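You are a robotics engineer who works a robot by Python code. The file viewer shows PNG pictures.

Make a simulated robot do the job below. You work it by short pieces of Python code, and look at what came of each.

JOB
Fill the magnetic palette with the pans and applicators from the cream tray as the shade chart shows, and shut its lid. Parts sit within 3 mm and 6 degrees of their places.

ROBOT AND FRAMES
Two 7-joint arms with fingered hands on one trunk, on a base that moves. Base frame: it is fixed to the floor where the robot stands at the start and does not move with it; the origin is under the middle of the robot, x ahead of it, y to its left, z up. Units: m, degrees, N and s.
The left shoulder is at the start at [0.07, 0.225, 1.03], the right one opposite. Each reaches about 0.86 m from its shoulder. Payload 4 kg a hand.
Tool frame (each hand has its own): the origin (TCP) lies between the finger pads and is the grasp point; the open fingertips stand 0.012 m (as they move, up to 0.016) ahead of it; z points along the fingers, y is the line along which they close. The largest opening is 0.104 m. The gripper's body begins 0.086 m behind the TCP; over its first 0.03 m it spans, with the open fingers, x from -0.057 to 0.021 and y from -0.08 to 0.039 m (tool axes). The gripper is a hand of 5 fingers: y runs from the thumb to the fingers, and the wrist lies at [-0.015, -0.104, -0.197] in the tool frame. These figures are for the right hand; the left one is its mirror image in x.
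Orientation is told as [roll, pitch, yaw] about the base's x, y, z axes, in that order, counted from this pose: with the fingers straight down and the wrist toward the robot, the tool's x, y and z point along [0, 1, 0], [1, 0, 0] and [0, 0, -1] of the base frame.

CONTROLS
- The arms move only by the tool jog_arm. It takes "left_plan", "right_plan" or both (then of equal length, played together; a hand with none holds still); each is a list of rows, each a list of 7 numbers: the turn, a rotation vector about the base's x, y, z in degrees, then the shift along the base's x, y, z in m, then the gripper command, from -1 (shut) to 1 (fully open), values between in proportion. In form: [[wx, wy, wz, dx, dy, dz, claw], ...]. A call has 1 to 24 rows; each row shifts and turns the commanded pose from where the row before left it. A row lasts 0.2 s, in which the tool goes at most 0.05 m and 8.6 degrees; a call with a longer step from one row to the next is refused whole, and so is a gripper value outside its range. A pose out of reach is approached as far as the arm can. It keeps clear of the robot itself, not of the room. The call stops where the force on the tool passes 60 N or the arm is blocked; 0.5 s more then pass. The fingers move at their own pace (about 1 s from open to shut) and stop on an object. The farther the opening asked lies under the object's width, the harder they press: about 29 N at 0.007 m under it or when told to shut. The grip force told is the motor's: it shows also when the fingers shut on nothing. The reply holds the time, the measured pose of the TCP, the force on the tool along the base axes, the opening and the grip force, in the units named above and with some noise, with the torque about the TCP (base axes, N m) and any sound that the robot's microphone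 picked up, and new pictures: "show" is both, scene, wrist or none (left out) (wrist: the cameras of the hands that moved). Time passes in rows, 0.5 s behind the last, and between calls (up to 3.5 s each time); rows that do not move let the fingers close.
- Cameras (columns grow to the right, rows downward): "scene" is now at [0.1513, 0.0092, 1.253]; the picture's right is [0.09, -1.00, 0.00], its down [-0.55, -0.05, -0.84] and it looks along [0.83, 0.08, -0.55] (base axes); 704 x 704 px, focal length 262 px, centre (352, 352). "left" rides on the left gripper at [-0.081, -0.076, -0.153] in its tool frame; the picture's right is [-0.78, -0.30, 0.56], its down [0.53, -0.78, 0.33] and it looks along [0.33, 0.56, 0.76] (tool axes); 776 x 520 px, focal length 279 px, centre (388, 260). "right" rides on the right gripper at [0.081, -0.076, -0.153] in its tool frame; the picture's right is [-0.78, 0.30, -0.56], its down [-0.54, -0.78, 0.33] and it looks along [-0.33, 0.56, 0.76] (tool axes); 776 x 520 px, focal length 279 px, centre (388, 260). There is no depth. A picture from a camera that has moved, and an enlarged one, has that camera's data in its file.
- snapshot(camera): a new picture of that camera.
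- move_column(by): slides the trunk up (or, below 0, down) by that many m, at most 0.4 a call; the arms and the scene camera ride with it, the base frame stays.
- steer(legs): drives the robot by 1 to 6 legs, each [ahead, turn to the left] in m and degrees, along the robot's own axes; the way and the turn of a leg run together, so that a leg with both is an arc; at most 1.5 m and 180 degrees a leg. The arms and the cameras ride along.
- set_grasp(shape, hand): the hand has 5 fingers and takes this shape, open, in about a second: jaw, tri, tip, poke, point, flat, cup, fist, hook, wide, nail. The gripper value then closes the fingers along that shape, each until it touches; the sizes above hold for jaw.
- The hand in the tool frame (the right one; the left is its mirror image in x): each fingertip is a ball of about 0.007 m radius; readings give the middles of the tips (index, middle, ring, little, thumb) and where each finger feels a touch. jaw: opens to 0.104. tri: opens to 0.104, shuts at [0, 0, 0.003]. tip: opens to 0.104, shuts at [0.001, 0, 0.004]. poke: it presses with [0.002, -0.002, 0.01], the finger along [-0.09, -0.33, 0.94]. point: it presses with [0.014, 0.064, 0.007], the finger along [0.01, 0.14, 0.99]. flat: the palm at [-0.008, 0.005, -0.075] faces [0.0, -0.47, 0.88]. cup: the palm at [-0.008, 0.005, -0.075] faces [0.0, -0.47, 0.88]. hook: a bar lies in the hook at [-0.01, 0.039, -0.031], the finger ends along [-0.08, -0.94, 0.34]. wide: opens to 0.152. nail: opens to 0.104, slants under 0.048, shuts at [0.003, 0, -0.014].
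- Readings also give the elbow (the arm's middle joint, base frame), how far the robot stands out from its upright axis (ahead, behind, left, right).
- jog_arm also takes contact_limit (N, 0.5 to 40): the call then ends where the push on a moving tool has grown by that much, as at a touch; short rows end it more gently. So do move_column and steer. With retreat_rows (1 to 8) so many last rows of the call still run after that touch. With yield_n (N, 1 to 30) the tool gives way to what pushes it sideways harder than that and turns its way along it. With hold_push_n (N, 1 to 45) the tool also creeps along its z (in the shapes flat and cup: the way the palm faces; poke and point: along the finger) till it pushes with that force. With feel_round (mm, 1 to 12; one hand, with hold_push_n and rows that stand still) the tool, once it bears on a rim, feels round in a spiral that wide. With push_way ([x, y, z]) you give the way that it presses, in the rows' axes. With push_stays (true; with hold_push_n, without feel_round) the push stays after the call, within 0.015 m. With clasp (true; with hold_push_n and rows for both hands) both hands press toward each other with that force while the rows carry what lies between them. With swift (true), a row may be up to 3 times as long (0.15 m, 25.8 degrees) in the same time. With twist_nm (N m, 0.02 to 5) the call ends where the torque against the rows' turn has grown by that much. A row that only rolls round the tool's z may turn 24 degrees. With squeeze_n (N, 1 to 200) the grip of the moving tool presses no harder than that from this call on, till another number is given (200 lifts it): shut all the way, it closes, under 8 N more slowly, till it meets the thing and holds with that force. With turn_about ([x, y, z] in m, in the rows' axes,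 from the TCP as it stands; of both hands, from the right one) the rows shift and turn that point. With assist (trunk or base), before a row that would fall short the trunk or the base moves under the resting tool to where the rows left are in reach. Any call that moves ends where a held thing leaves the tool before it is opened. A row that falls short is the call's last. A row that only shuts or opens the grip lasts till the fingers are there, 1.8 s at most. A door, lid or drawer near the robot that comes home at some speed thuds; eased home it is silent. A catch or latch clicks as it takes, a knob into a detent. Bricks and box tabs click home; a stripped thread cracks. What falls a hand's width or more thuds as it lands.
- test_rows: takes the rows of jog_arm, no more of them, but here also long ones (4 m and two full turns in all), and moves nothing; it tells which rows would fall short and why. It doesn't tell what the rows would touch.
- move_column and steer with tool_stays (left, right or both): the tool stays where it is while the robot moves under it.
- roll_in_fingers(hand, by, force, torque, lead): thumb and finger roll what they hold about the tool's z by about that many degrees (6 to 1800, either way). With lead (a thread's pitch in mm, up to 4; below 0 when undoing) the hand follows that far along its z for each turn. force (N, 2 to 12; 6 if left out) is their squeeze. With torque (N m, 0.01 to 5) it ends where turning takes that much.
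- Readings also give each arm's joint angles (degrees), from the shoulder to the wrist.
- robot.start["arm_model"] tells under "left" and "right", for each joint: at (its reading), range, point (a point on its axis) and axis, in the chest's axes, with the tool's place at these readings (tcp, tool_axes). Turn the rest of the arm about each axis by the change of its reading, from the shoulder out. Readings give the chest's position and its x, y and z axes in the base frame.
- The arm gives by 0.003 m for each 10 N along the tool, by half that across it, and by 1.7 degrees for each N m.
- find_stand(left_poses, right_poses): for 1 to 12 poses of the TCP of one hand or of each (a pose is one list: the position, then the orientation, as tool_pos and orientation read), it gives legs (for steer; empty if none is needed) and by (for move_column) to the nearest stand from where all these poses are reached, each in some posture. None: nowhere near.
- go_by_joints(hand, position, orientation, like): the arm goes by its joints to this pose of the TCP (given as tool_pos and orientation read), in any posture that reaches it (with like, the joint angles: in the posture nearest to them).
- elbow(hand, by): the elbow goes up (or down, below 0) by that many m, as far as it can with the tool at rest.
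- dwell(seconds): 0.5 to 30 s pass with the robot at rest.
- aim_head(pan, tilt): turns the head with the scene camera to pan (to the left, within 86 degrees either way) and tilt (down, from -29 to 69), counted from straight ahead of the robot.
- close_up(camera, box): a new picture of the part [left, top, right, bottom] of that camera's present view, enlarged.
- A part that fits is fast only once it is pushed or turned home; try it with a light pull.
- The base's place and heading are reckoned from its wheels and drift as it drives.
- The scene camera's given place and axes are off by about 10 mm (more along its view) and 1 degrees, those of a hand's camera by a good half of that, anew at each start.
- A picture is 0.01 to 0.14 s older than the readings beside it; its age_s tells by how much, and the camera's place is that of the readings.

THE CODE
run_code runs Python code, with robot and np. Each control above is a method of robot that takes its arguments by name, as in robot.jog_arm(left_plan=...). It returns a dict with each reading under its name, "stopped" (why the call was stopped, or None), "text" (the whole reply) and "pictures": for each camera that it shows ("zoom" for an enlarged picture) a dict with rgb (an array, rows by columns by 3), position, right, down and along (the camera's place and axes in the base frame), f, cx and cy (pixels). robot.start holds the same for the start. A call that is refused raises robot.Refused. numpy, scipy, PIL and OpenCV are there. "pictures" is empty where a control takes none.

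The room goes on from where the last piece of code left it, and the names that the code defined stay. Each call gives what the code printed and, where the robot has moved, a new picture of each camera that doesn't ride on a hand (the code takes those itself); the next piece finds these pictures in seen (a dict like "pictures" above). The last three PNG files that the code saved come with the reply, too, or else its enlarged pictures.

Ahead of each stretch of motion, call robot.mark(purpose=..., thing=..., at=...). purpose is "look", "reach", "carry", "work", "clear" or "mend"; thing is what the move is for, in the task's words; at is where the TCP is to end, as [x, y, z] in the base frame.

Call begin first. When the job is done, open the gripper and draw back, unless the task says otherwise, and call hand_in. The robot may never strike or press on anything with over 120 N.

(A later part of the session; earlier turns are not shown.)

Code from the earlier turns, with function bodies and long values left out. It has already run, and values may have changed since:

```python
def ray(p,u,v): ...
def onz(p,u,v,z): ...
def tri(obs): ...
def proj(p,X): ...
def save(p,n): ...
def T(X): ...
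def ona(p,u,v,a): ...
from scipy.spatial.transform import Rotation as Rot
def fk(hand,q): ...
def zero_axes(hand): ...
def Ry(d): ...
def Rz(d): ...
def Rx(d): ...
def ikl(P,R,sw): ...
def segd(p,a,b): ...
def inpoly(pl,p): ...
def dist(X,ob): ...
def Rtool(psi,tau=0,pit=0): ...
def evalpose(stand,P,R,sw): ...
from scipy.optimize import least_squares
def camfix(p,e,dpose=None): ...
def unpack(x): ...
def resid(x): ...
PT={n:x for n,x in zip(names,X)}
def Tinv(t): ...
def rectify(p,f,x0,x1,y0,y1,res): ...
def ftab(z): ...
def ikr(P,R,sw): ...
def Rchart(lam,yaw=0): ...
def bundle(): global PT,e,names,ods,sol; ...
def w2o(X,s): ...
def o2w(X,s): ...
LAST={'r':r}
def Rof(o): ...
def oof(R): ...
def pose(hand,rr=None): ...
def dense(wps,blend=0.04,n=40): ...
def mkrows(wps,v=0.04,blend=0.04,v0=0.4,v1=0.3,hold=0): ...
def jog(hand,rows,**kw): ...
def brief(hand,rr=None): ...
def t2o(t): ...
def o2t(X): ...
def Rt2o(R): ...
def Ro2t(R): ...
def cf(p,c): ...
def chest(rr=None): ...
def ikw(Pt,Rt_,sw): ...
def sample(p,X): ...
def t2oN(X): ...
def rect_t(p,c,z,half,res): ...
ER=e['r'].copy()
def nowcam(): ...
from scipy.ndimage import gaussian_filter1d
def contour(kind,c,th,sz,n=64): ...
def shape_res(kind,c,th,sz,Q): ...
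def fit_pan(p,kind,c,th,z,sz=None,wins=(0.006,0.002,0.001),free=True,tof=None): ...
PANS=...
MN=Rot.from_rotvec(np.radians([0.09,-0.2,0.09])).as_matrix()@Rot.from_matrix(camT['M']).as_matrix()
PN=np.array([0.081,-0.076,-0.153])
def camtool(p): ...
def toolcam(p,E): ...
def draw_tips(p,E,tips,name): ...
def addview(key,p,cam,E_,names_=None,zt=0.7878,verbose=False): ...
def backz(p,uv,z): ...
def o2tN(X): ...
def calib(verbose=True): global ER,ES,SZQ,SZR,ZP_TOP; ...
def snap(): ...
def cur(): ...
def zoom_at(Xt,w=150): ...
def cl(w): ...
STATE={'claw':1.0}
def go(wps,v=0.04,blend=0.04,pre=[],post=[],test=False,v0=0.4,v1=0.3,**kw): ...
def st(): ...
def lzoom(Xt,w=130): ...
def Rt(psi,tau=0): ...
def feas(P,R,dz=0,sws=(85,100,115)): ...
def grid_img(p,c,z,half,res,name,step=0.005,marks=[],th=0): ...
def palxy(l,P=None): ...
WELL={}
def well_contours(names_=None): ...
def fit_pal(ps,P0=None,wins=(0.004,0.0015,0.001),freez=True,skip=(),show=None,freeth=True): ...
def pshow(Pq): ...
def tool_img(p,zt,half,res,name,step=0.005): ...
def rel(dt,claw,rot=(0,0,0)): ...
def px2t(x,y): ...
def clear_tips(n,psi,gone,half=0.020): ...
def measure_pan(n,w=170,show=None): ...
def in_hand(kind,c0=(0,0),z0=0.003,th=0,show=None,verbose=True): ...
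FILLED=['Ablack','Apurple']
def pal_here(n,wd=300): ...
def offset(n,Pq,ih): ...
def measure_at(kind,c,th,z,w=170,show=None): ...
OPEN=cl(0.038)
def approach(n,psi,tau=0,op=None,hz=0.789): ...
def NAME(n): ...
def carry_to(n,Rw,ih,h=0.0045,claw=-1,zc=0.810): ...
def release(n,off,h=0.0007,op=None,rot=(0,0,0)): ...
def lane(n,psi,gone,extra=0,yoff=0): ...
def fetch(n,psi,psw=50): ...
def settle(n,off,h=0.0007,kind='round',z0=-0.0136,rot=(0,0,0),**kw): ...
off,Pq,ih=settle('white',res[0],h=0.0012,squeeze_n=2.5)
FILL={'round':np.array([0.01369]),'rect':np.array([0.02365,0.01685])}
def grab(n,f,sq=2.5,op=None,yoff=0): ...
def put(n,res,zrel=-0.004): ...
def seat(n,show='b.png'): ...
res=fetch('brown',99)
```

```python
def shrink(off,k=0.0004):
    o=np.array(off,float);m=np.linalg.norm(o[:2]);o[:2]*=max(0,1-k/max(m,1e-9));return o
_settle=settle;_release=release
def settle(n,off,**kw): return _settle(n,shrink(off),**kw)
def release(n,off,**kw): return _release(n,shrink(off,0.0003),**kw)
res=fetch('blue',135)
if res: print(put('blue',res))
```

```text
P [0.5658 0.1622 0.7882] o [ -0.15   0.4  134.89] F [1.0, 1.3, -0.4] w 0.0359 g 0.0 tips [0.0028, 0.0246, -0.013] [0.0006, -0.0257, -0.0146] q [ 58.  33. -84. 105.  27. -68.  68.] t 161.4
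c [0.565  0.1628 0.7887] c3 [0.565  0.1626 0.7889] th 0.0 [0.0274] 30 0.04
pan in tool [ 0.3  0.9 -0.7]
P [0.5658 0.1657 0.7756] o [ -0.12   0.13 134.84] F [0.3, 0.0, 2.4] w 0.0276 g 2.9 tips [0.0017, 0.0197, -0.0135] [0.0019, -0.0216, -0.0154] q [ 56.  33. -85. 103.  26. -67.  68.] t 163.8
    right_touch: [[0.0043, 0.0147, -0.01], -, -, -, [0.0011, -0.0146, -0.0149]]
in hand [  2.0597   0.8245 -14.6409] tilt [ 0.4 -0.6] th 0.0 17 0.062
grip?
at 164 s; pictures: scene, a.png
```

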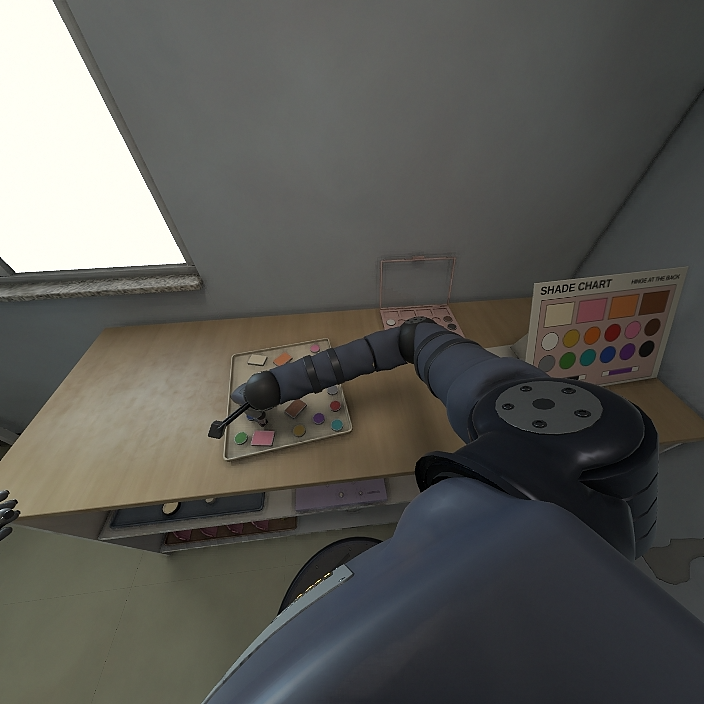

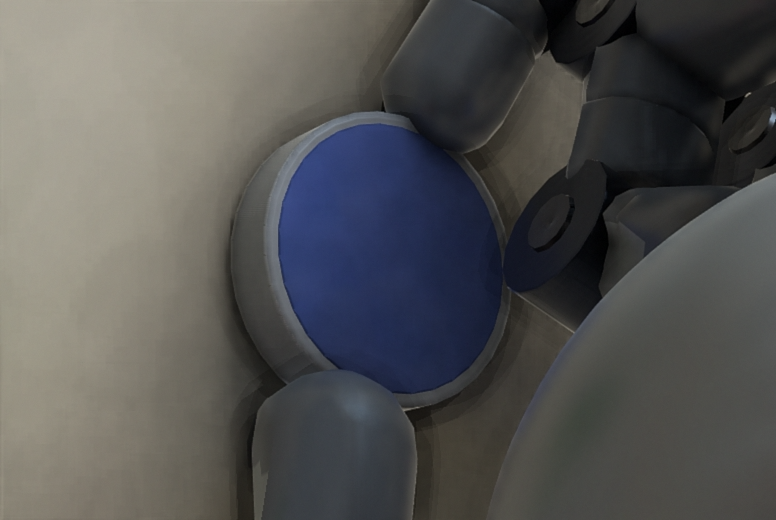

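```python
def fit_pan(p,kind,c,th,z,sz=None,wins=(0.006,0.002,0.001),free=True,tof=None):
    tof=tof or t2oN
    c=np.array(c[:2],float);sz=np.array(sz if sz is not None else FILL[kind])
    for win in wins:
        P,N=contour(kind,c,th,sz);s=np.arange(-win-0.0005,win+0.0005,0.00005)
        X=P[:,None,:]+N[:,None,:]*s[None,:,None];X=np.dstack([X,np.full(X.shape[:2],z)])
        I=sample(p,tof(X));ok=~np.isnan(I).any((1,2));I=np.nan_to_num(I)
        Xi=np.dstack([(c+(P-c)*0.6)[:,None,:],np.full((len(P),1),z)]);ci=np.nanmedian(sample(p,tof(Xi))[:,0],0)
        G=np.linalg.norm(gaussian_filter1d(I,3,axis=1,order=1),axis=2);Q=[]
        for i in range(len(P)):
            g=G[i];a=I[i,:6].mean(0);k=a.sum()/ci.sum()
            if not ok[i] or not 0.55<k<1.8 or np.linalg.norm(a/k-ci)>5+0.1*np.linalg.norm(ci): continue
            pk=[j for j in range(6,len(s)-6) if g[j]>=g[j-1] and g[j]>g[j+1] and g[j]>max(0.4*g.max(),0.5)]
            if pk: Q.append(P[i]+N[i]*s[pk[0]])
        Q=np.array(Q)
        if len(Q)<12: return None
        def f(x): return np.r_[shape_res(kind,x[:2],x[2],sz*(x[3] if free else 1),Q)*1000,(x[3]-1)*3,(x[2]-th)*1e-3]
        x=least_squares(f,[*c,th,1],loss='soft_l1',f_scale=0.2,x_scale=[1e-3,1e-3,1,0.05]).x
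        x=least_squares(f,x,loss='cauchy',f_scale=0.15,x_scale=[1e-3,1e-3,1,0.05]).x
        rs=f(x)[:-2];c=x[:2];th=x[2];sz=sz*(x[3] if free else 1)
    inl=np.abs(rs)<0.3
    return dict(c=np.r_[c,z],th=th,sz=sz,n=int(inl.sum()),rms=float(np.sqrt(np.mean(rs[inl]**2))),Q=Q[inl],uv=proj(p,tof(np.r_[c,z])),Quv=proj(p,tof(np.c_[Q[inl],np.full(inl.sum(),z)])))
ih=in_hand('round',c0=(0.002,0),z0=-0.014)
def deliver(n,ih,psw=50,z0=-0.0136,h=0.0055,zc=0.810):
    r=carry_to(n,Rt(psw),ih,h=h,zc=zc)
    if r is None or r['stopped']: return None
    ih=in_hand('round',c0=(0.002,0),z0=z0,show='a.png');Pq,Za=pal_here(n);off=offset(n,Pq,ih)
    return off,ih,Pq
res=deliver('blue',ih)
if res: print(put('blue',res))
```

```text
in hand [  1.9741   0.9033 -14.4151] tilt [ 0.7 -0.5] th 0.0 55 0.061
P [1.1022 0.4254 0.7839] o [ 0.18  0.3  49.85] F [0.0, -0.4, -0.1] w 0.0264 g 2.2 tips [0.0017, 0.0197, -0.0135] [0.0019, -0.0216, -0.0154] q [ 48.  79. -75.  80.  45. -58.  94.] t 167.9
    right_touch: [[0.0029, 0.0152, -0.0142], -, -, -, [0.0026, -0.0149, -0.015]]
in hand [  2.1337   1.1343 -13.6814] tilt [ 1.3 -0.4] th 0.0 55 0.034
PAL c [1.0823 0.4486] th -1.12 z 0.7877 grow 0.01 n 563/612 rms 0.14
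offset mm [-0.63 -0.7   2.21] pan tilt [0.9 1.4]
P [1.1022 0.4256 0.7837] o [ 0.19  0.3  49.86] F [-0.2, 0.1, -0.7] w 0.0359 g 0.0 tips [0.0012, 0.0246, -0.013] [0.0013, -0.0257, -0.0143] q [ 48.  79. -75.  80.  45. -58.  94.] t 169.7
PAL c [1.0823 0.4489] th -1.13 z 0.7876 grow 0.03 n 540/592 rms 0.14
c [1.1022 0.4282 0.7916] c3 [1.1021 0.4282 0.7918] th -1.1 [0.0274] 64 0.04
SEAT blue [ 0.12 -0.31  3.55] [ 0.3 -0.3]
True
at 170 s; pictures: scene, a.png, b.png
```

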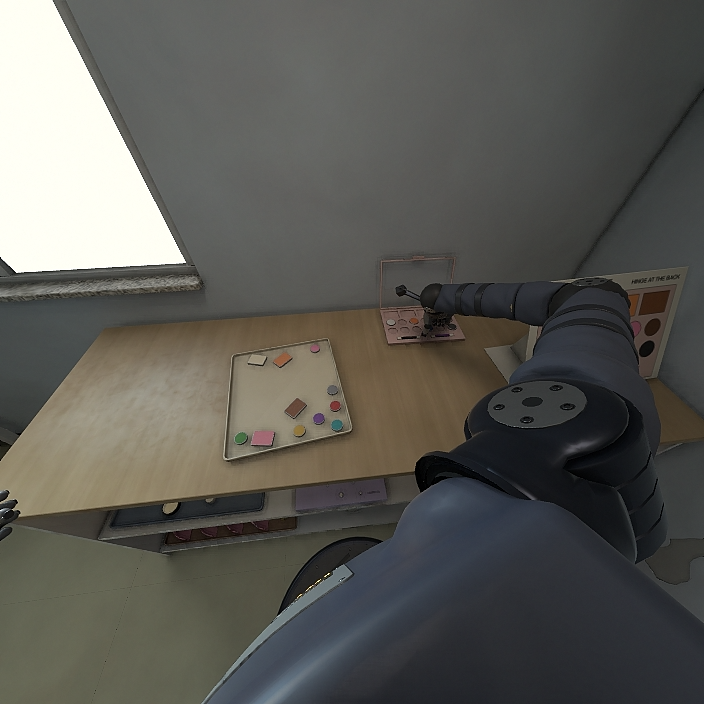

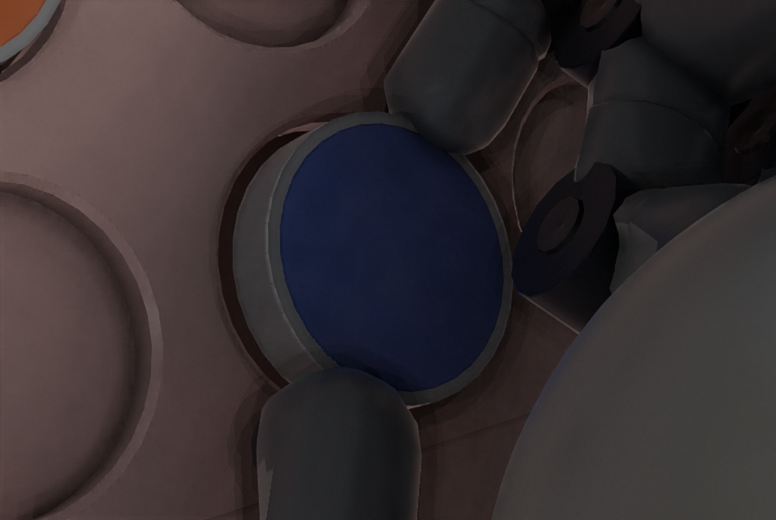

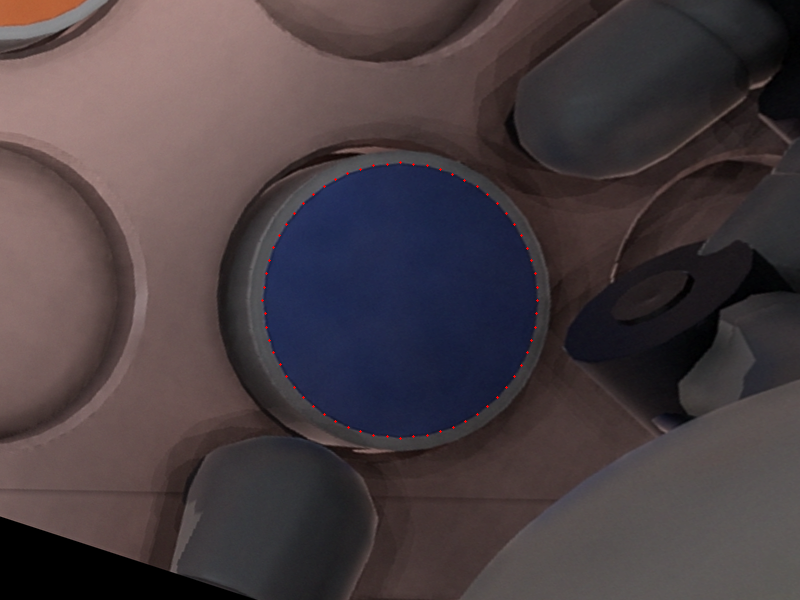

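```python
GP=np.array([0.0015,0,-0.0143])
def tcp_for(Xtop,Rw): return np.array(Xtop)-Rw@GP
def test_to(seq):
    P,R=cur();rows=[];P=t2o(P);R=Rt2o(R)
    for p,R2 in seq:
        p=t2o(p);R2=Rt2o(R2);rows.append([*np.degrees(Rot.from_matrix(R2@R.T).as_rotvec()),*(p-P),-0.3]);P,R=p,R2
    return robot.test_rows(right_plan=[[float(x) for x in r_] for r_ in rows])['text'].split('\nright fingertips')[0]
for tau in (15,20):
  for n in ['Rcream','Rpink','Rorange','Rbrown']:
    Rw=Rt(-1.1,tau);X=tcp_for([*palxy(WELL[n][1]),0.7995],Rw)
    cam=X+Rw@(PN+MN@ER[3:]);print(tau,n,feas(X,Rw,sws=(95,))[0],feas(X,Rw,-0.06,sws=(95,))[0],'cam',cam,test_to([(X+[0,-0.02,0.03],Rw),(X,Rw)]))
for n,psi in [('Rorange',45),('Rbrown',48.5),('Rcream',164.7),('Rpink',172.8)]:
    Rw=Rt(psi,15);X=tcp_for(PANS[n]['c'],Rw);print(n,feas(X,Rw,sws=(95,)),test_to([(X+[0,0,0.03],Rw),(X,Rw)]))
pl=robot.snapshot(camera='left')['pictures']['left'];save(lzoom([1.05,0.5,0.88],220),'a.png')
print(o2t(w2o(PT['lidTL'],3)),o2t(w2o(PT['lidTR'],3)),o2t(w2o(PT['palBL'],3)),palxy([-0.126,0.092]))
```

```text
15 Rcream 0.623 0.605 cam [0.9251 0.5529 0.9517] every row is in reach
15 Rpink 0.619 0.602 cam [0.9851 0.5517 0.9517] every row is in reach
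15 Rorange 0.621 0.604 cam [1.0451 0.5506 0.9517] every row is in reach
15 Rbrown 0.628 0.611 cam [1.105  0.5494 0.9517] every row is in reach
20 Rcream 0.611 0.593 cam [0.9248 0.5395 0.9542] every row is in reach
20 Rpink 0.607 0.589 cam [0.9848 0.5383 0.9542] every row is in reach
20 Rorange 0.609 0.591 cam [1.0448 0.5372 0.9542] every row is in reach
20 Rbrown 0.617 0.599 cam [1.1048 0.536  0.9542] every row is in reach
Rorange (np.float64(0.543), [([66, 23, -90, 71, 35, -90, 139], 25)]) every row is in reach
Rbrown (np.float64(0.411), [([64, 29, -100, 108, 35, -107, 162], 8)]) every row is in reach
Rcream (np.float64(0.624), [([68, 20, -83, 34, 117, -49, -42], 32)]) every row is in reach
Rpink (np.float64(0.425), [([58, 43, -89, 104, 67, -37, 16], 40)]) every row is in reach
[0.9613 0.6035 0.9476] [1.2123 0.5983 0.9498] [0.9595 0.5459 0.7881] [0.9578 0.544 ]
at 170 s; pictures: scene, a.png
```

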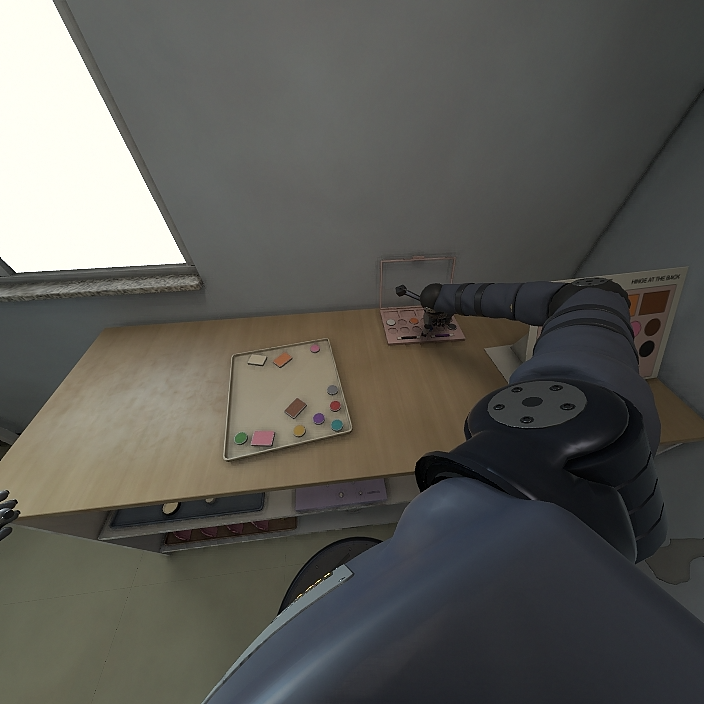

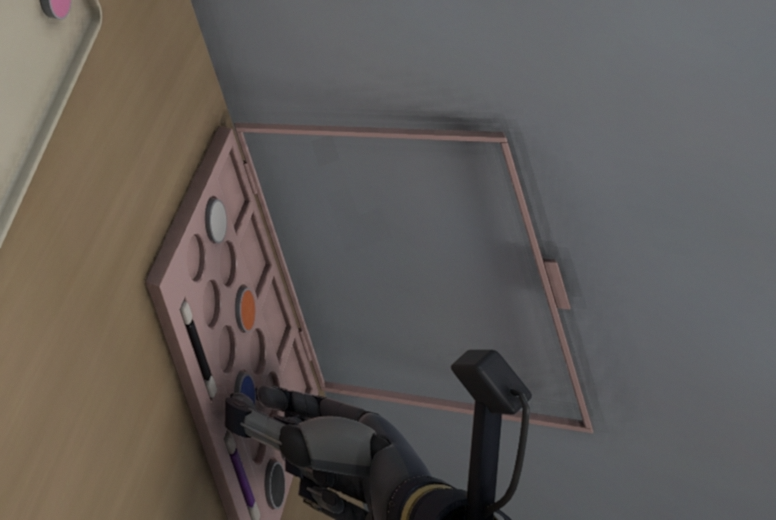

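```python
TAU=17
def pan3d(kind,c,th,z,w=190,show=None,wins=(0.005,0.002,0.001,0.001)):
    snap();Z=zoom_at([c[0],c[1],z],w);pc=camfix(Z,ER)
    f=fit_pan(pc,kind,c,th,z,sz=FILL[kind],wins=wins)
    if f is None: save(Z,show or 'a.png');print('no fit');return None
    uv=f['Quv'];o=o2t(pc['position']);D=o2tN(backz(pc,uv,z))-o
    def ff(x):
        Rr=Rot.from_rotvec([x[3],x[4],0]).as_matrix();n=Rr[:,2];X=o+D*(((x[:3]-o)@n)/(D@n))[:,None];L=(X-x[:3])@Rr
        return np.r_[shape_res(kind,np.zeros(2),x[5],FILL[kind],L[:,:2])*1000,x[3]*1.0,x[4]*1.0,(x[5]-f['th'])*1e-3]
    so=least_squares(ff,[*f['c'],0,0,f['th']],loss='soft_l1',f_scale=0.1,x_scale=[1e-3]*3+[0.02,0.02,1]);x=so.x
    P,R=camtool(Z);P=o2t(P);R=Ro2t(R);Rp=Rot.from_rotvec([x[3],x[4],0]).as_matrix()
    out=dict(c=x[:3],c3=x[:3],th=x[5],tilt=np.degrees(x[3:5]),n=f['n'],rms=float(np.sqrt(np.mean(so.fun[:-3]**2))),ct=R.T@(x[:3]-P),Rt=R.T@Rp@Rz(x[5]),bot=x[:3]-Rp[:,2]*0.007)
    print('pan',x[:3],'th %.1f'%x[5],'tilt',out['tilt'].round(1),'in tool',(out['ct']*1000).round(1),f['n'],'%.3f'%out['rms'],'flat size',f['sz']*2)
    if show: grid_img(pc,f['c'],z,(0.05,0.035),0.00012,show,step=0,marks=[f['Q']],th=f['th'])
    return out
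def approach_rect(n,psi,op):
    d=PANS[n];Rw=Rt(psi,TAU);tg=tcp_for([*d['c'][:2],0.7887+0.016],Rw);P,R=cur()
    robot.mark(purpose='reach',thing=NAME(n),at=t2o(tg-[0,0,0.016]).tolist())
    wp=[(np.r_[P[:2],0.82],R,STATE['claw']),(np.r_[tg[:2],0.82],Rw,op),(tg,Rw,op)]
    t=go(wp,test=True,v=0.045,v0=0.25,v1=0.2)
    if not t.startswith('every'): print(t);return None
    r=go(wp,v=0.045,v0=0.25,v1=0.2);st()
    return pan3d('rect',d['c'],d['th'],ZP_TOP,show='b.png')
OPR=cl(0.055)
f=approach_rect('Rorange',44.9,OPR);save(zoom_at(PANS['Rorange']['c'],260),'a.png')
```

```text
P [0.6225 0.3445 0.7923] o [16.41 -0.2  44.95] F [0.2, -0.2, 0.1] w 0.0546 g 0.1 tips [-0.0003, 0.0337, -0.009] [-0.0004, -0.0355, -0.0097] q [ 59.  24. -75.  75.  24. -95. 132.] t 173.1
pan [0.6274 0.3435 0.7882] th 44.8 tilt [ 1.1 -0.7] in tool [-5.2  2.7  2.8] 49 0.044 flat size [0.0476 0.0339]
at 173 s; pictures: scene, b.png, a.png
```

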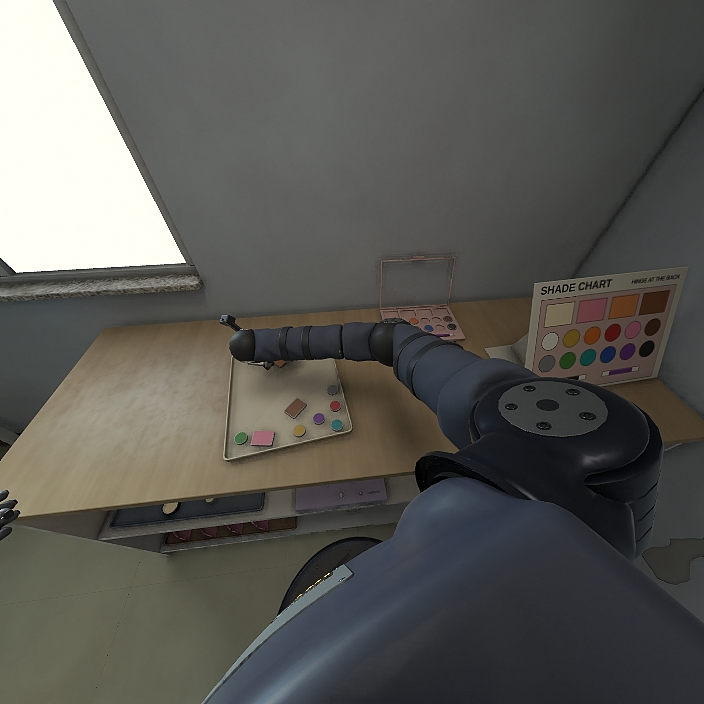

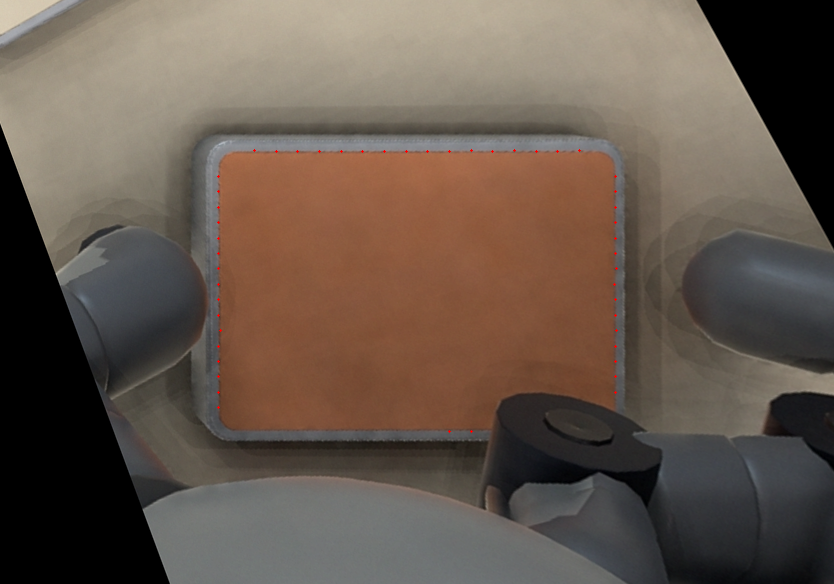

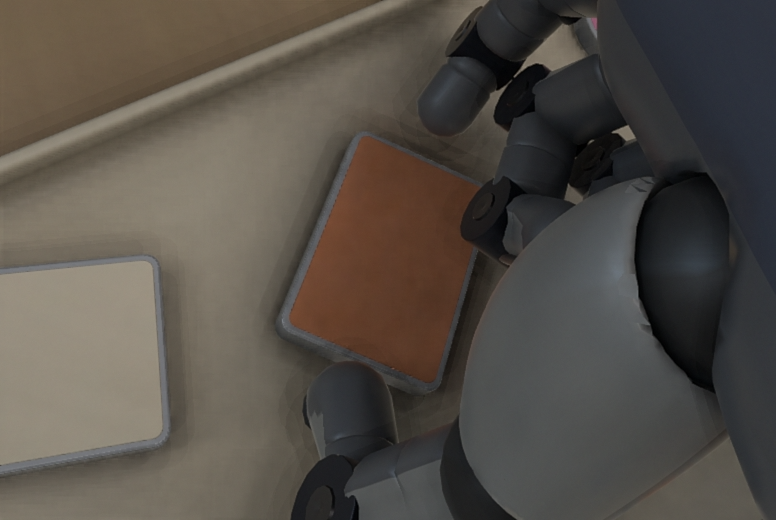

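```python
GP=np.array([0.001,0.0007,-0.0138])
OP2=cl(0.0515)
def down_rect(n,f,psi):
    P,R=cur();Rw=Rt(psi,TAU);d=tcp_for(f['c'],Rw)-P;rot=np.degrees(Rot.from_matrix(Rw@R.T).as_rotvec())
    rows=[rel([d[0],d[1],-0.001],OPR,rot),rel([0,0,(d[2]+0.006)*0.5],OPR),rel([0,0,(d[2]+0.006)*0.5],OPR),rel([0,0,0],OP2)]
    r=jog('right',rows,contact_limit=3);STATE['claw']=OP2;st()
    return pan3d('rect',f['c'],f['th'],ZP_TOP,show='b.png')
f=down_rect('Rorange',f,f['th'])
```

```text
STOPPED stopped in row 3 (right hand): the force on the tool changed by as much as was asked; the commanded pose now lies on the row's line, as far along as the tool got
P [0.6239 0.3453 0.7832] o [17.46  0.06 45.01] F [-0.5, -0.1, 0.9] w 0.0546 g 0.1 tips [-0.0003, 0.0337, -0.009] [-0.0004, -0.0355, -0.0097] q [ 58.  24. -75.  75.  23. -93. 133.] t 174.6
    right_touch: [-, -, -, -, [-0.0022, -0.0315, -0.0009]]
pan [0.6266 0.3427 0.7883] th 44.8 tilt [ 0.8 -0.7] in tool [-2.   0.1 -6. ] 48 0.066 flat size [0.0475 0.0339]
at 175 s; pictures: scene, b.png
```

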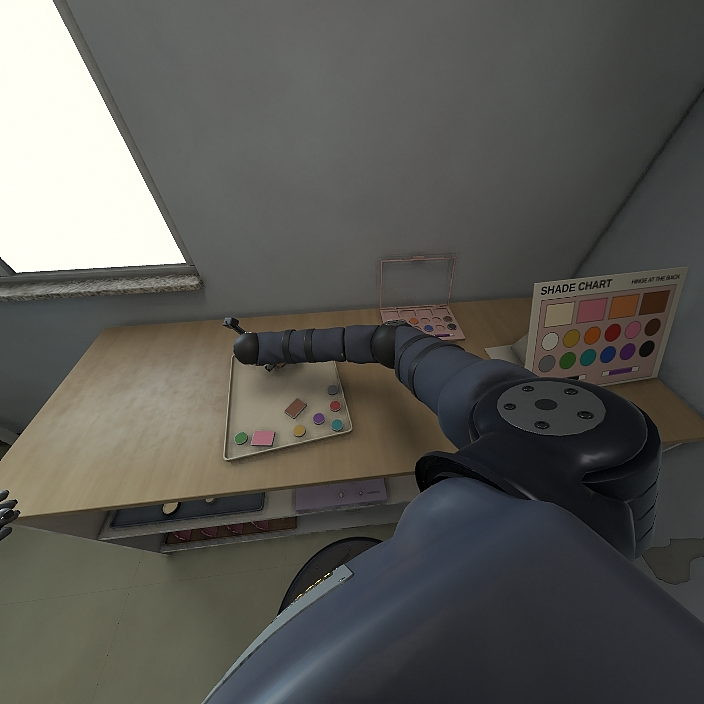

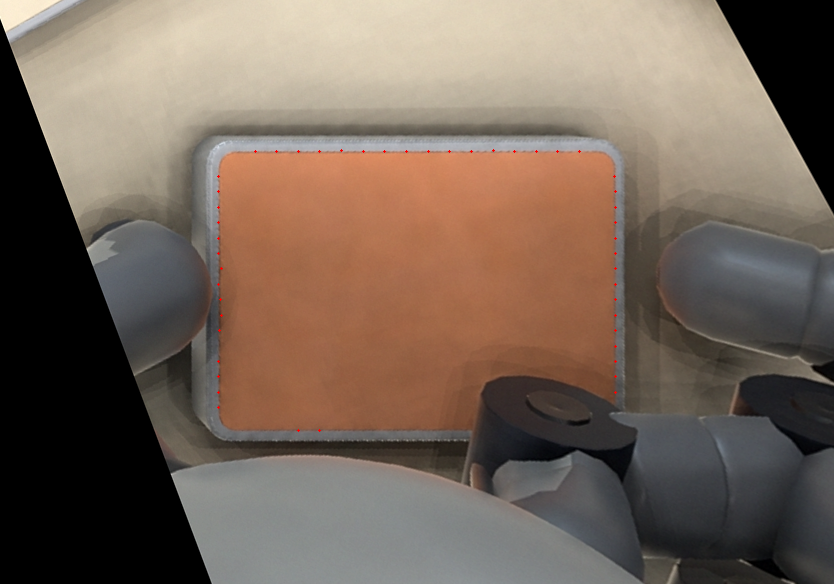

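```python
FILL['rect']=np.array([0.02369,0.01669])
f=pan3d('rect',f['c'],f['th'],ZP_TOP)
OP2=cl(0.050)
r=jog('right',[rel([0,0,0],OP2),rel([0,0,-0.002],OP2)]+[rel([0,0,0],OP2)]*3,hold_push_n=5,push_way=[0,0,-1],squeeze_n=2);st()
f=pan3d('rect',f['c'],f['th'],ZP_TOP)
r=jog('right',[rel([0,0,0],-1)]*2,hold_push_n=5,push_way=[0,0,-1],squeeze_n=2);STATE['claw']=-1;st()
f=pan3d('rect',f['c'],f['th'],ZP_TOP,show='b.png')
def ball_heights(f):
    up=f['Rt'][:,2];t=np.array(LAST['r']['right_fingertips']);return ((t[[0,4]]-f['ct'])@up*1000).round(1)
print(ball_heights(f))
```

```text
pan [0.6261 0.3426 0.7893] th 44.7 tilt [-0. -0.] in tool [-1.5 -0.3 -6.9] 55 0.073 flat size [0.0476 0.0335]
P [0.6239 0.3463 0.7816] o [17.58  0.01 44.98] F [-1.6, -0.6, 5.3] w 0.0531 g 2.1 tips [0.0018, 0.0316, -0.0103] [0.0008, -0.0334, -0.0122] q [ 58.  24. -75.  74.  23. -93. 133.] t 175.9
    right_touch: [[-0.0037, 0.029, -0.0036], -, -, -, [-0.0032, -0.0286, -0.0027]]
pan [0.627  0.3447 0.7899] th 44.7 tilt [-0.1 -0.1] in tool [-0.6  1.  -9. ] 50 0.064 flat size [0.0478 0.0337]
P [0.6239 0.3464 0.7816] o [17.58  0.01 44.98] F [-0.2, -1.0, 5.6] w 0.0531 g 2.3 tips [0.0018, 0.0316, -0.0103] [0.0008, -0.0334, -0.0122] q [ 58.  24. -75.  74.  23. -93. 133.] t 176.6
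    right_touch: [[-0.0037, 0.0293, -0.0027], -, -, -, [-0.002, -0.0297, -0.0032]]
pan [0.627  0.3448 0.7898] th 44.7 tilt [-0.2 -0.3] in tool [-0.7  1.1 -8.8] 49 0.070 flat size [0.0477 0.0336]
[2.1 3.7]
at 177 s; pictures: scene, b.png
```

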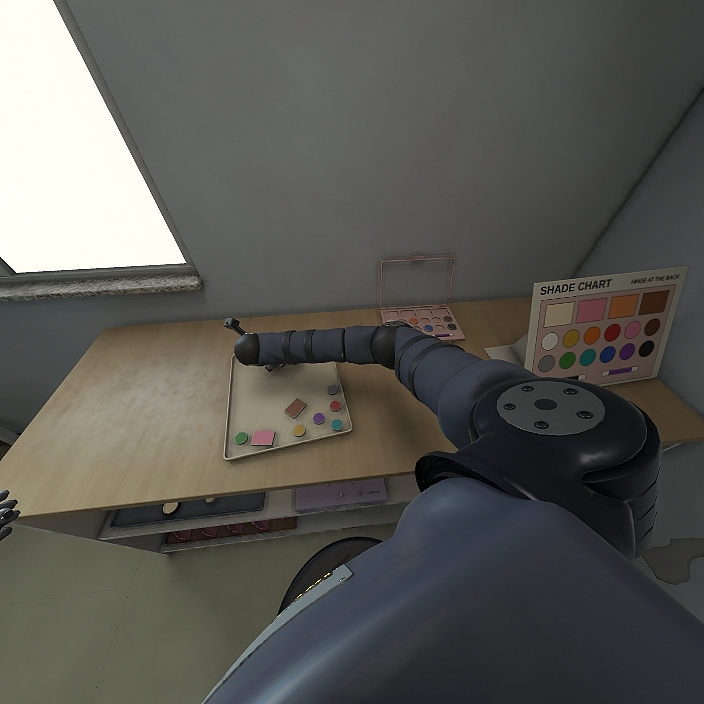

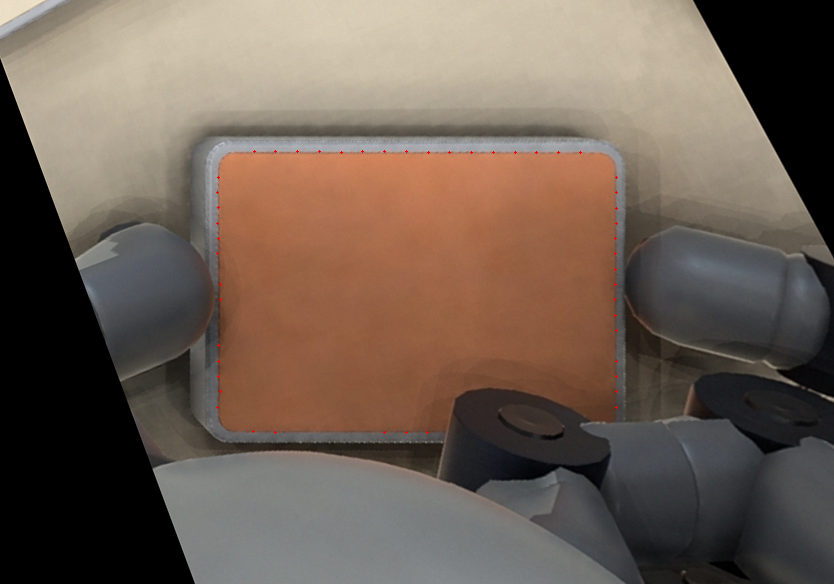

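```python
OP2=cl(0.049)
r=jog('right',[rel([0,0,0.0018],OP2),rel([0,0,0],OP2),rel([0,0,0],OP2)],squeeze_n=2.5);st()
f=pan3d('rect',f['c'],f['th'],ZP_TOP);print(ball_heights(f))
r=jog('right',[rel([0,0,-0.002],OP2)]+[rel([0,0,0],OP2)]*4,hold_push_n=5,push_way=[0,0,-1]);STATE['claw']=OP2;st()
f=pan3d('rect',f['c'],f['th'],ZP_TOP,show='b.png');print(ball_heights(f))
```

```text
P [0.6249 0.3459 0.78  ] o [17.58 -0.03 44.93] F [0.1, -1.0, 0.9] w 0.0531 g 2.1 tips [0.001, 0.0308, -0.0094] [0.0005, -0.0332, -0.0099] q [ 58.  24. -75.  74.  23. -93. 133.] t 177.2
    right_touch: [-, -, -, -, [-0.0016, -0.029, -0.0043]]
pan [0.6279 0.3445 0.7879] th 45.0 tilt [ 0. -0.] in tool [-0.6  1.1 -8.4] 51 0.082 flat size [0.0472 0.0332]
[1.4 1.7]
P [0.6251 0.3449 0.7815] o [17.59 -0.07 45.06] F [-1.3, -0.4, 4.6] w 0.0526 g 2.3 tips [0.001, 0.0308, -0.0094] [0.0009, -0.0336, -0.0127] q [ 57.  24. -75.  74.  22. -93. 133.] t 178.4
    right_touch: [[-0.0038, 0.0275, -0.0051], -, -, -, [-0.0017, -0.0274, -0.0042]]
pan [0.628  0.3436 0.79  ] th 44.9 tilt [-0.2 -0.1] in tool [-0.2  1.1 -9.1] 49 0.078 flat size [0.0478 0.0337]
[0.8 3.7]
at 178 s; pictures: scene, b.png
```

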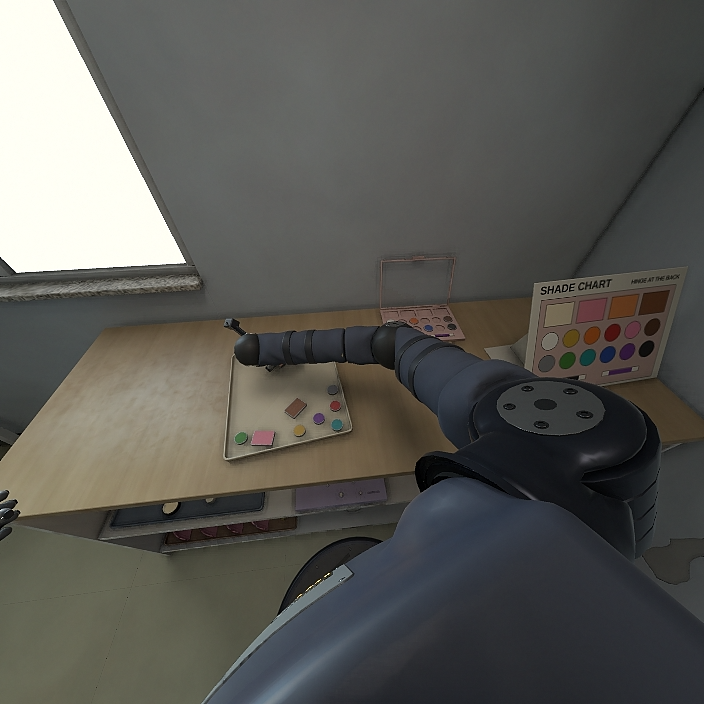

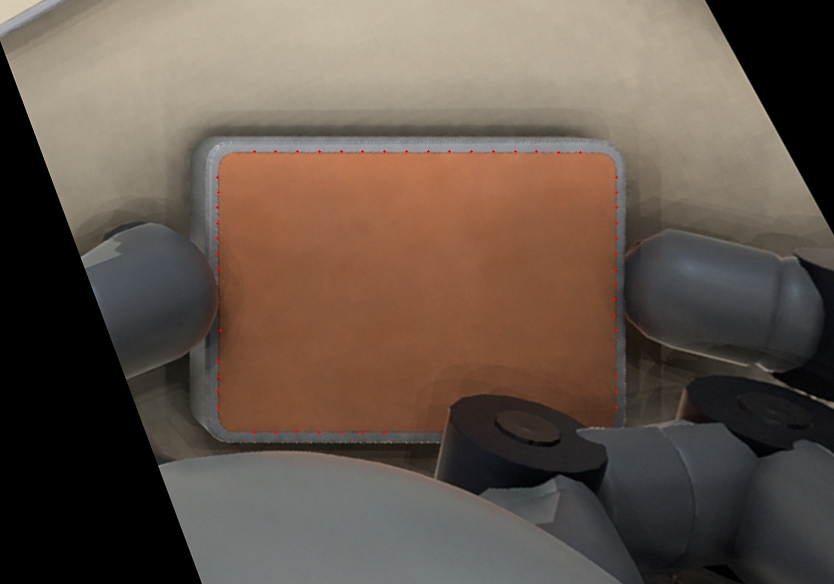

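```python
r=jog('right',[rel([0,0,0.0005],-1),rel([0,0,0],-1),rel([0,0,0],-1)],squeeze_n=3.5);STATE['claw']=-1;st()
f=pan3d('rect',f['c'],f['th'],ZP_TOP);print(ball_heights(f))
r=jog('right',[rel([0,0,0.004],-1),rel([0,0,0.004],-1)]);st()
f=pan3d('rect',f['c'],f['th'],ZP_TOP+0.006,show='b.png');print(ball_heights(f))
```

```text
P [0.6249 0.346  0.7811] o [17.46  0.03 44.97] F [-0.8, -1.6, 4.1] w 0.0526 g 3.4 tips [0.001, 0.0308, -0.0094] [-0.0001, -0.0319, -0.0122] q [ 57.  24. -75.  74.  22. -93. 133.] t 179.3
    right_touch: [[-0.002, 0.0261, -0.0068], -, -, -, [-0.0026, -0.0264, -0.005]]
pan [0.6281 0.3445 0.7897] th 45.3 tilt [-0.1  0.1] in tool [-0.6  1.2 -9.2] 53 0.089 flat size [0.0477 0.0336]
[0.7 2.9]
P [0.6243 0.3462 0.7859] o [17.5  -0.07 45.01] F [0.2, -0.1, 0.2] w 0.0527 g 3.4 tips [0.001, 0.0308, -0.0094] [-0.0001, -0.0319, -0.0122] q [ 58.  24. -75.  75.  23. -94. 133.] t 180.2
    right_touch: [[-0.0002, 0.0253, -0.0093], -, -, -, [0.0003, -0.0257, -0.0105]]
pan [0.6276 0.3448 0.7942] th 45.5 tilt [ 0.  -0.1] in tool [-0.7  1.4 -8.9] 49 0.050 flat size [0.0472 0.0333]
[1.  3.3]
at 180 s; pictures: scene, b.png
```

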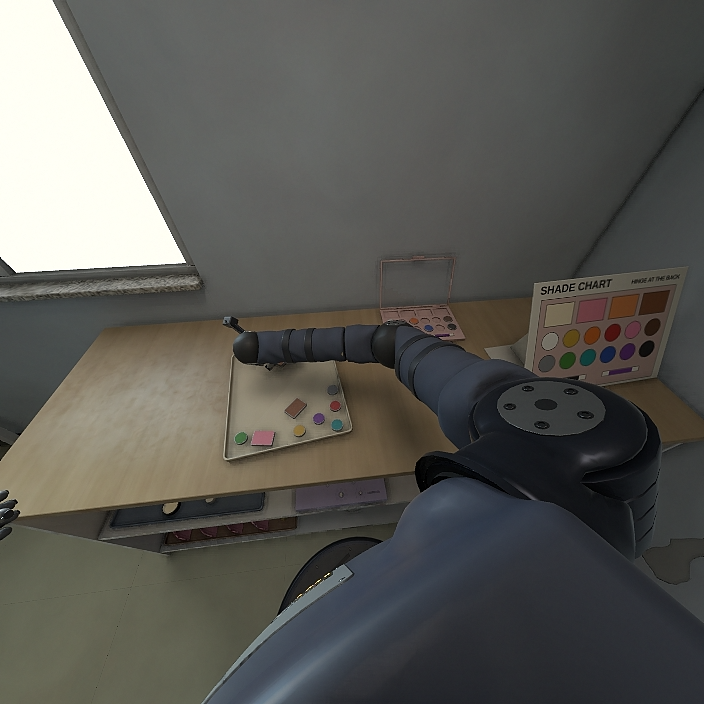

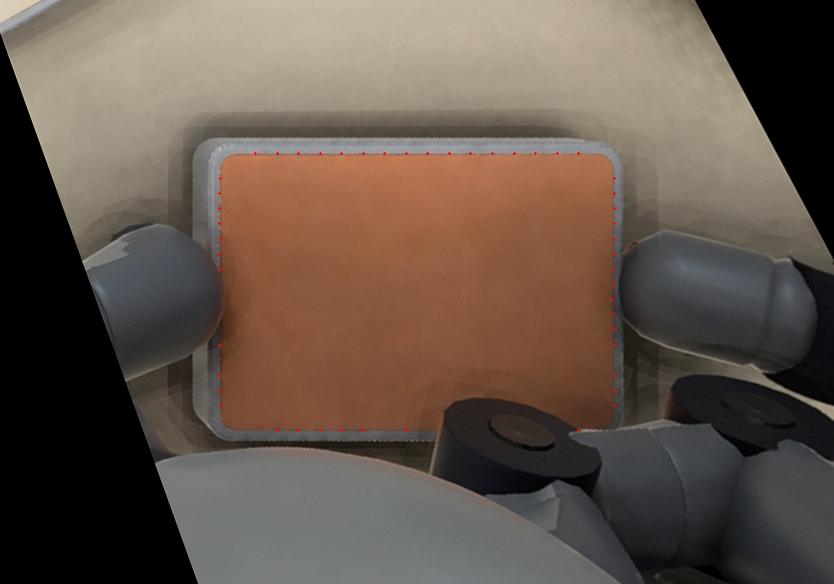

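```python
r=jog('right',[rel([0,0,0],-1)]*8,squeeze_n=2);st()
f=pan3d('rect',f['c'],f['th'],f['c'][2]);print(ball_heights(f))
f=pan3d('rect',f['c'],f['th'],f['c'][2]);print(ball_heights(f))
```

```text
P [0.6244 0.3464 0.7876] o [17.46  0.01 44.94] F [0.3, -0.1, -0.8] w 0.0514 g 2.3 tips [0.0015, 0.0316, -0.0106] [0.0008, -0.0323, -0.0114] q [ 58.  24. -75.  75.  23. -94. 133.] t 181.9
    right_touch: [[0.0012, 0.0254, -0.0115], -, -, -, [-0.0001, -0.0257, -0.0106]]
pan [0.6279 0.345  0.7966] th 45.0 tilt [0.7 0.3] in tool [-0.6  1.5 -9.6] 49 0.080 flat size [0.0481 0.0339]
[1.5 2.3]
pan [0.628  0.3451 0.7964] th 45.1 tilt [ 0.5 -0.1] in tool [-0.7  1.6 -9.4] 49 0.102 flat size [0.0474 0.0334]
[1.6 2.6]
at 182 s; pictures: scene, 496_zoom.png, 498_zoom.png
```

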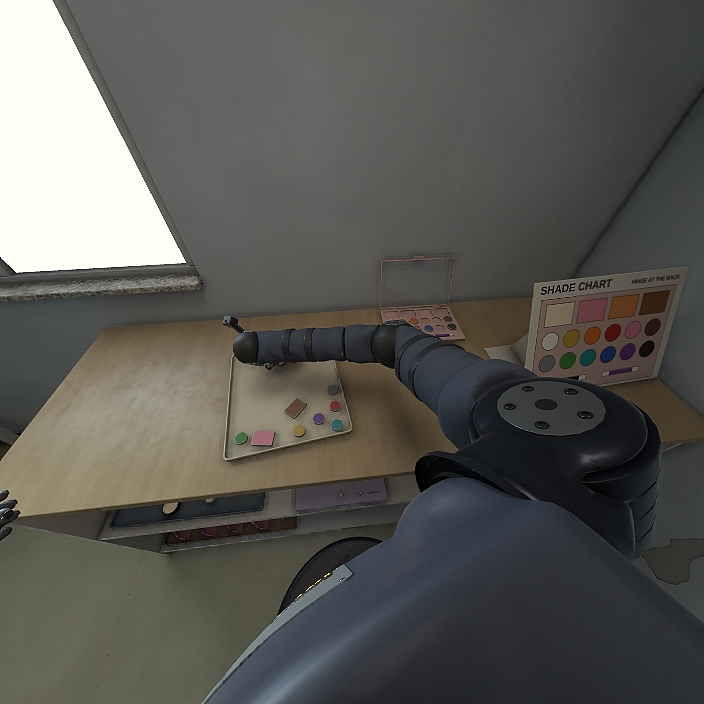

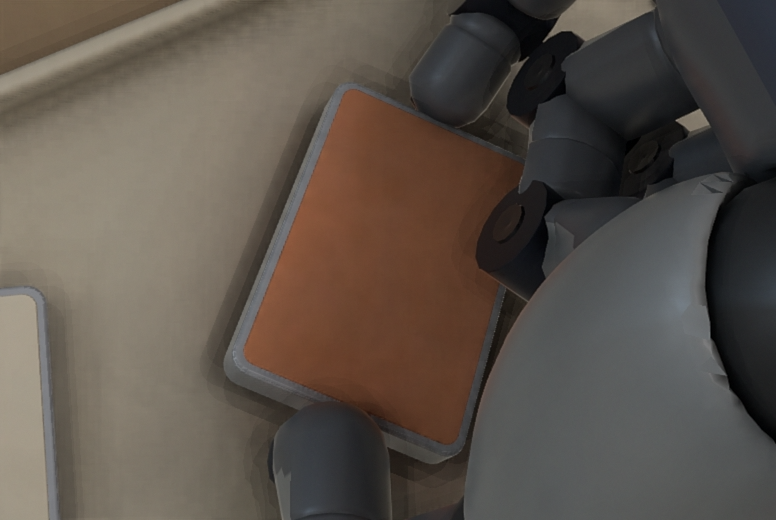

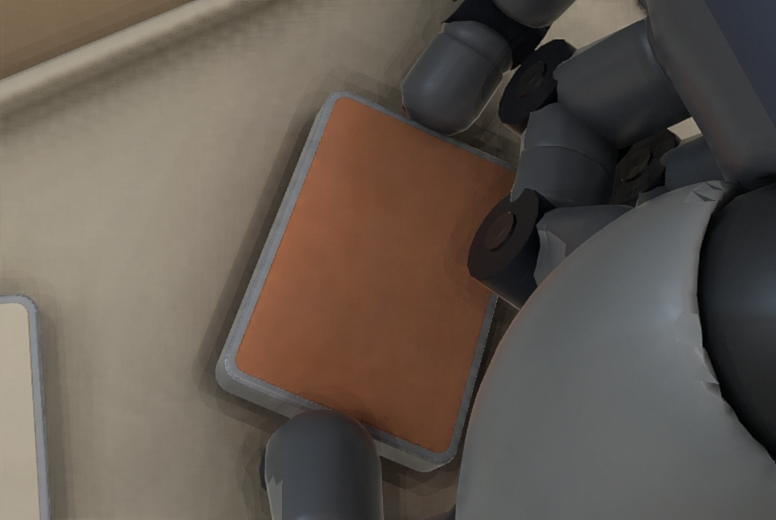

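```python
PAL=dict(c=np.array([1.082,0.4496]),th=-1.1,z=0.7887)
def level_R(f,thw):
    """tool rotation that lays the held pan level along the well"""
    c=[Rz(thw+k)@f['Rt'].T for k in (0,180)]
    return min(c,key=lambda R:Rot.from_matrix(R@Rt(0,TAU).T).magnitude())
def carry_rect(n,f,h=0.008,zc=0.812,via=[]):
    Rw=level_R(f,PAL['th']);print('hand',oof(Rw));w=palxy(WELL[n][1]);P,R=cur()
    tg=np.r_[w,PAL['z']+0.0007+h+0.007]-Rw@f['ct']
    robot.mark(purpose='carry',thing=NAME(n),at=t2o(tg-[0,0,h-0.002]).tolist())
    wp=[(np.r_[P[:2],zc],R,-1)]+via+[(np.r_[tg[:2],zc+0.003],Rw,-1),(tg,Rw,-1)]
    t=go(wp,test=True,v=0.045,v0=0.25,v1=0.15,blend=0.025)
    if not t.startswith('every'): print(t);return None
    r=go(wp,v=0.045,v0=0.25,v1=0.15,blend=0.025);st()
    if r['stopped']: return None
    return look_rect(n,f)
def look_rect(n,f):
    P,R=cur();c=P+R@f['ct'];Rp=R@f['Rt'];f2=pan3d('rect',c,np.degrees(np.arctan2(Rp[1,0],Rp[0,0])),c[2],show='b.png')
    Pq,Za=pal_here(n);save(Za,'a.png');w=palxy(WELL[n][1],Pq)
    off=f2['bot']-np.r_[w,Pq['z']+0.0007];dth=(f2['th']-Pq['th']+90)%180-90
    print('offset mm',(off*1000).round(2),'dth %.2f'%dth,'balls',ball_heights(f2));return off,dth,f2,Pq
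res=carry_rect('Rorange',f);save(LAST['p'],'c.png')
```

```text
hand [17.1161  0.4385 -1.2501]
P [1.1139 0.5166 0.7942] o [16.93  0.28 -1.13] F [0.1, -0.1, -0.6] w 0.0514 g 2.6 tips [0.0015, 0.0316, -0.0106] [0.0008, -0.0323, -0.0114] q [ 54.  54. -60.  41.  36. -75. 123.] t 185.6
    right_touch: [[-0.0005, 0.0252, -0.0107], -, -, -, [0.0001, -0.0257, -0.0099]]
pan [1.1154 0.5134 0.8028] th -1.0 tilt [ 0.6 -0.1] in tool [-0.5  1.5 -9.1] 45 0.054 flat size [0.0473 0.0333]
PAL c [1.0821 0.4499] th -0.99 z 0.7895 grow -0.30 n 53/74 rms 0.08
offset mm [2.24 0.15 5.6 ] dth -0.03 balls [1.8 2.8]
at 186 s; pictures: scene, b.png, a.png, c.png
```

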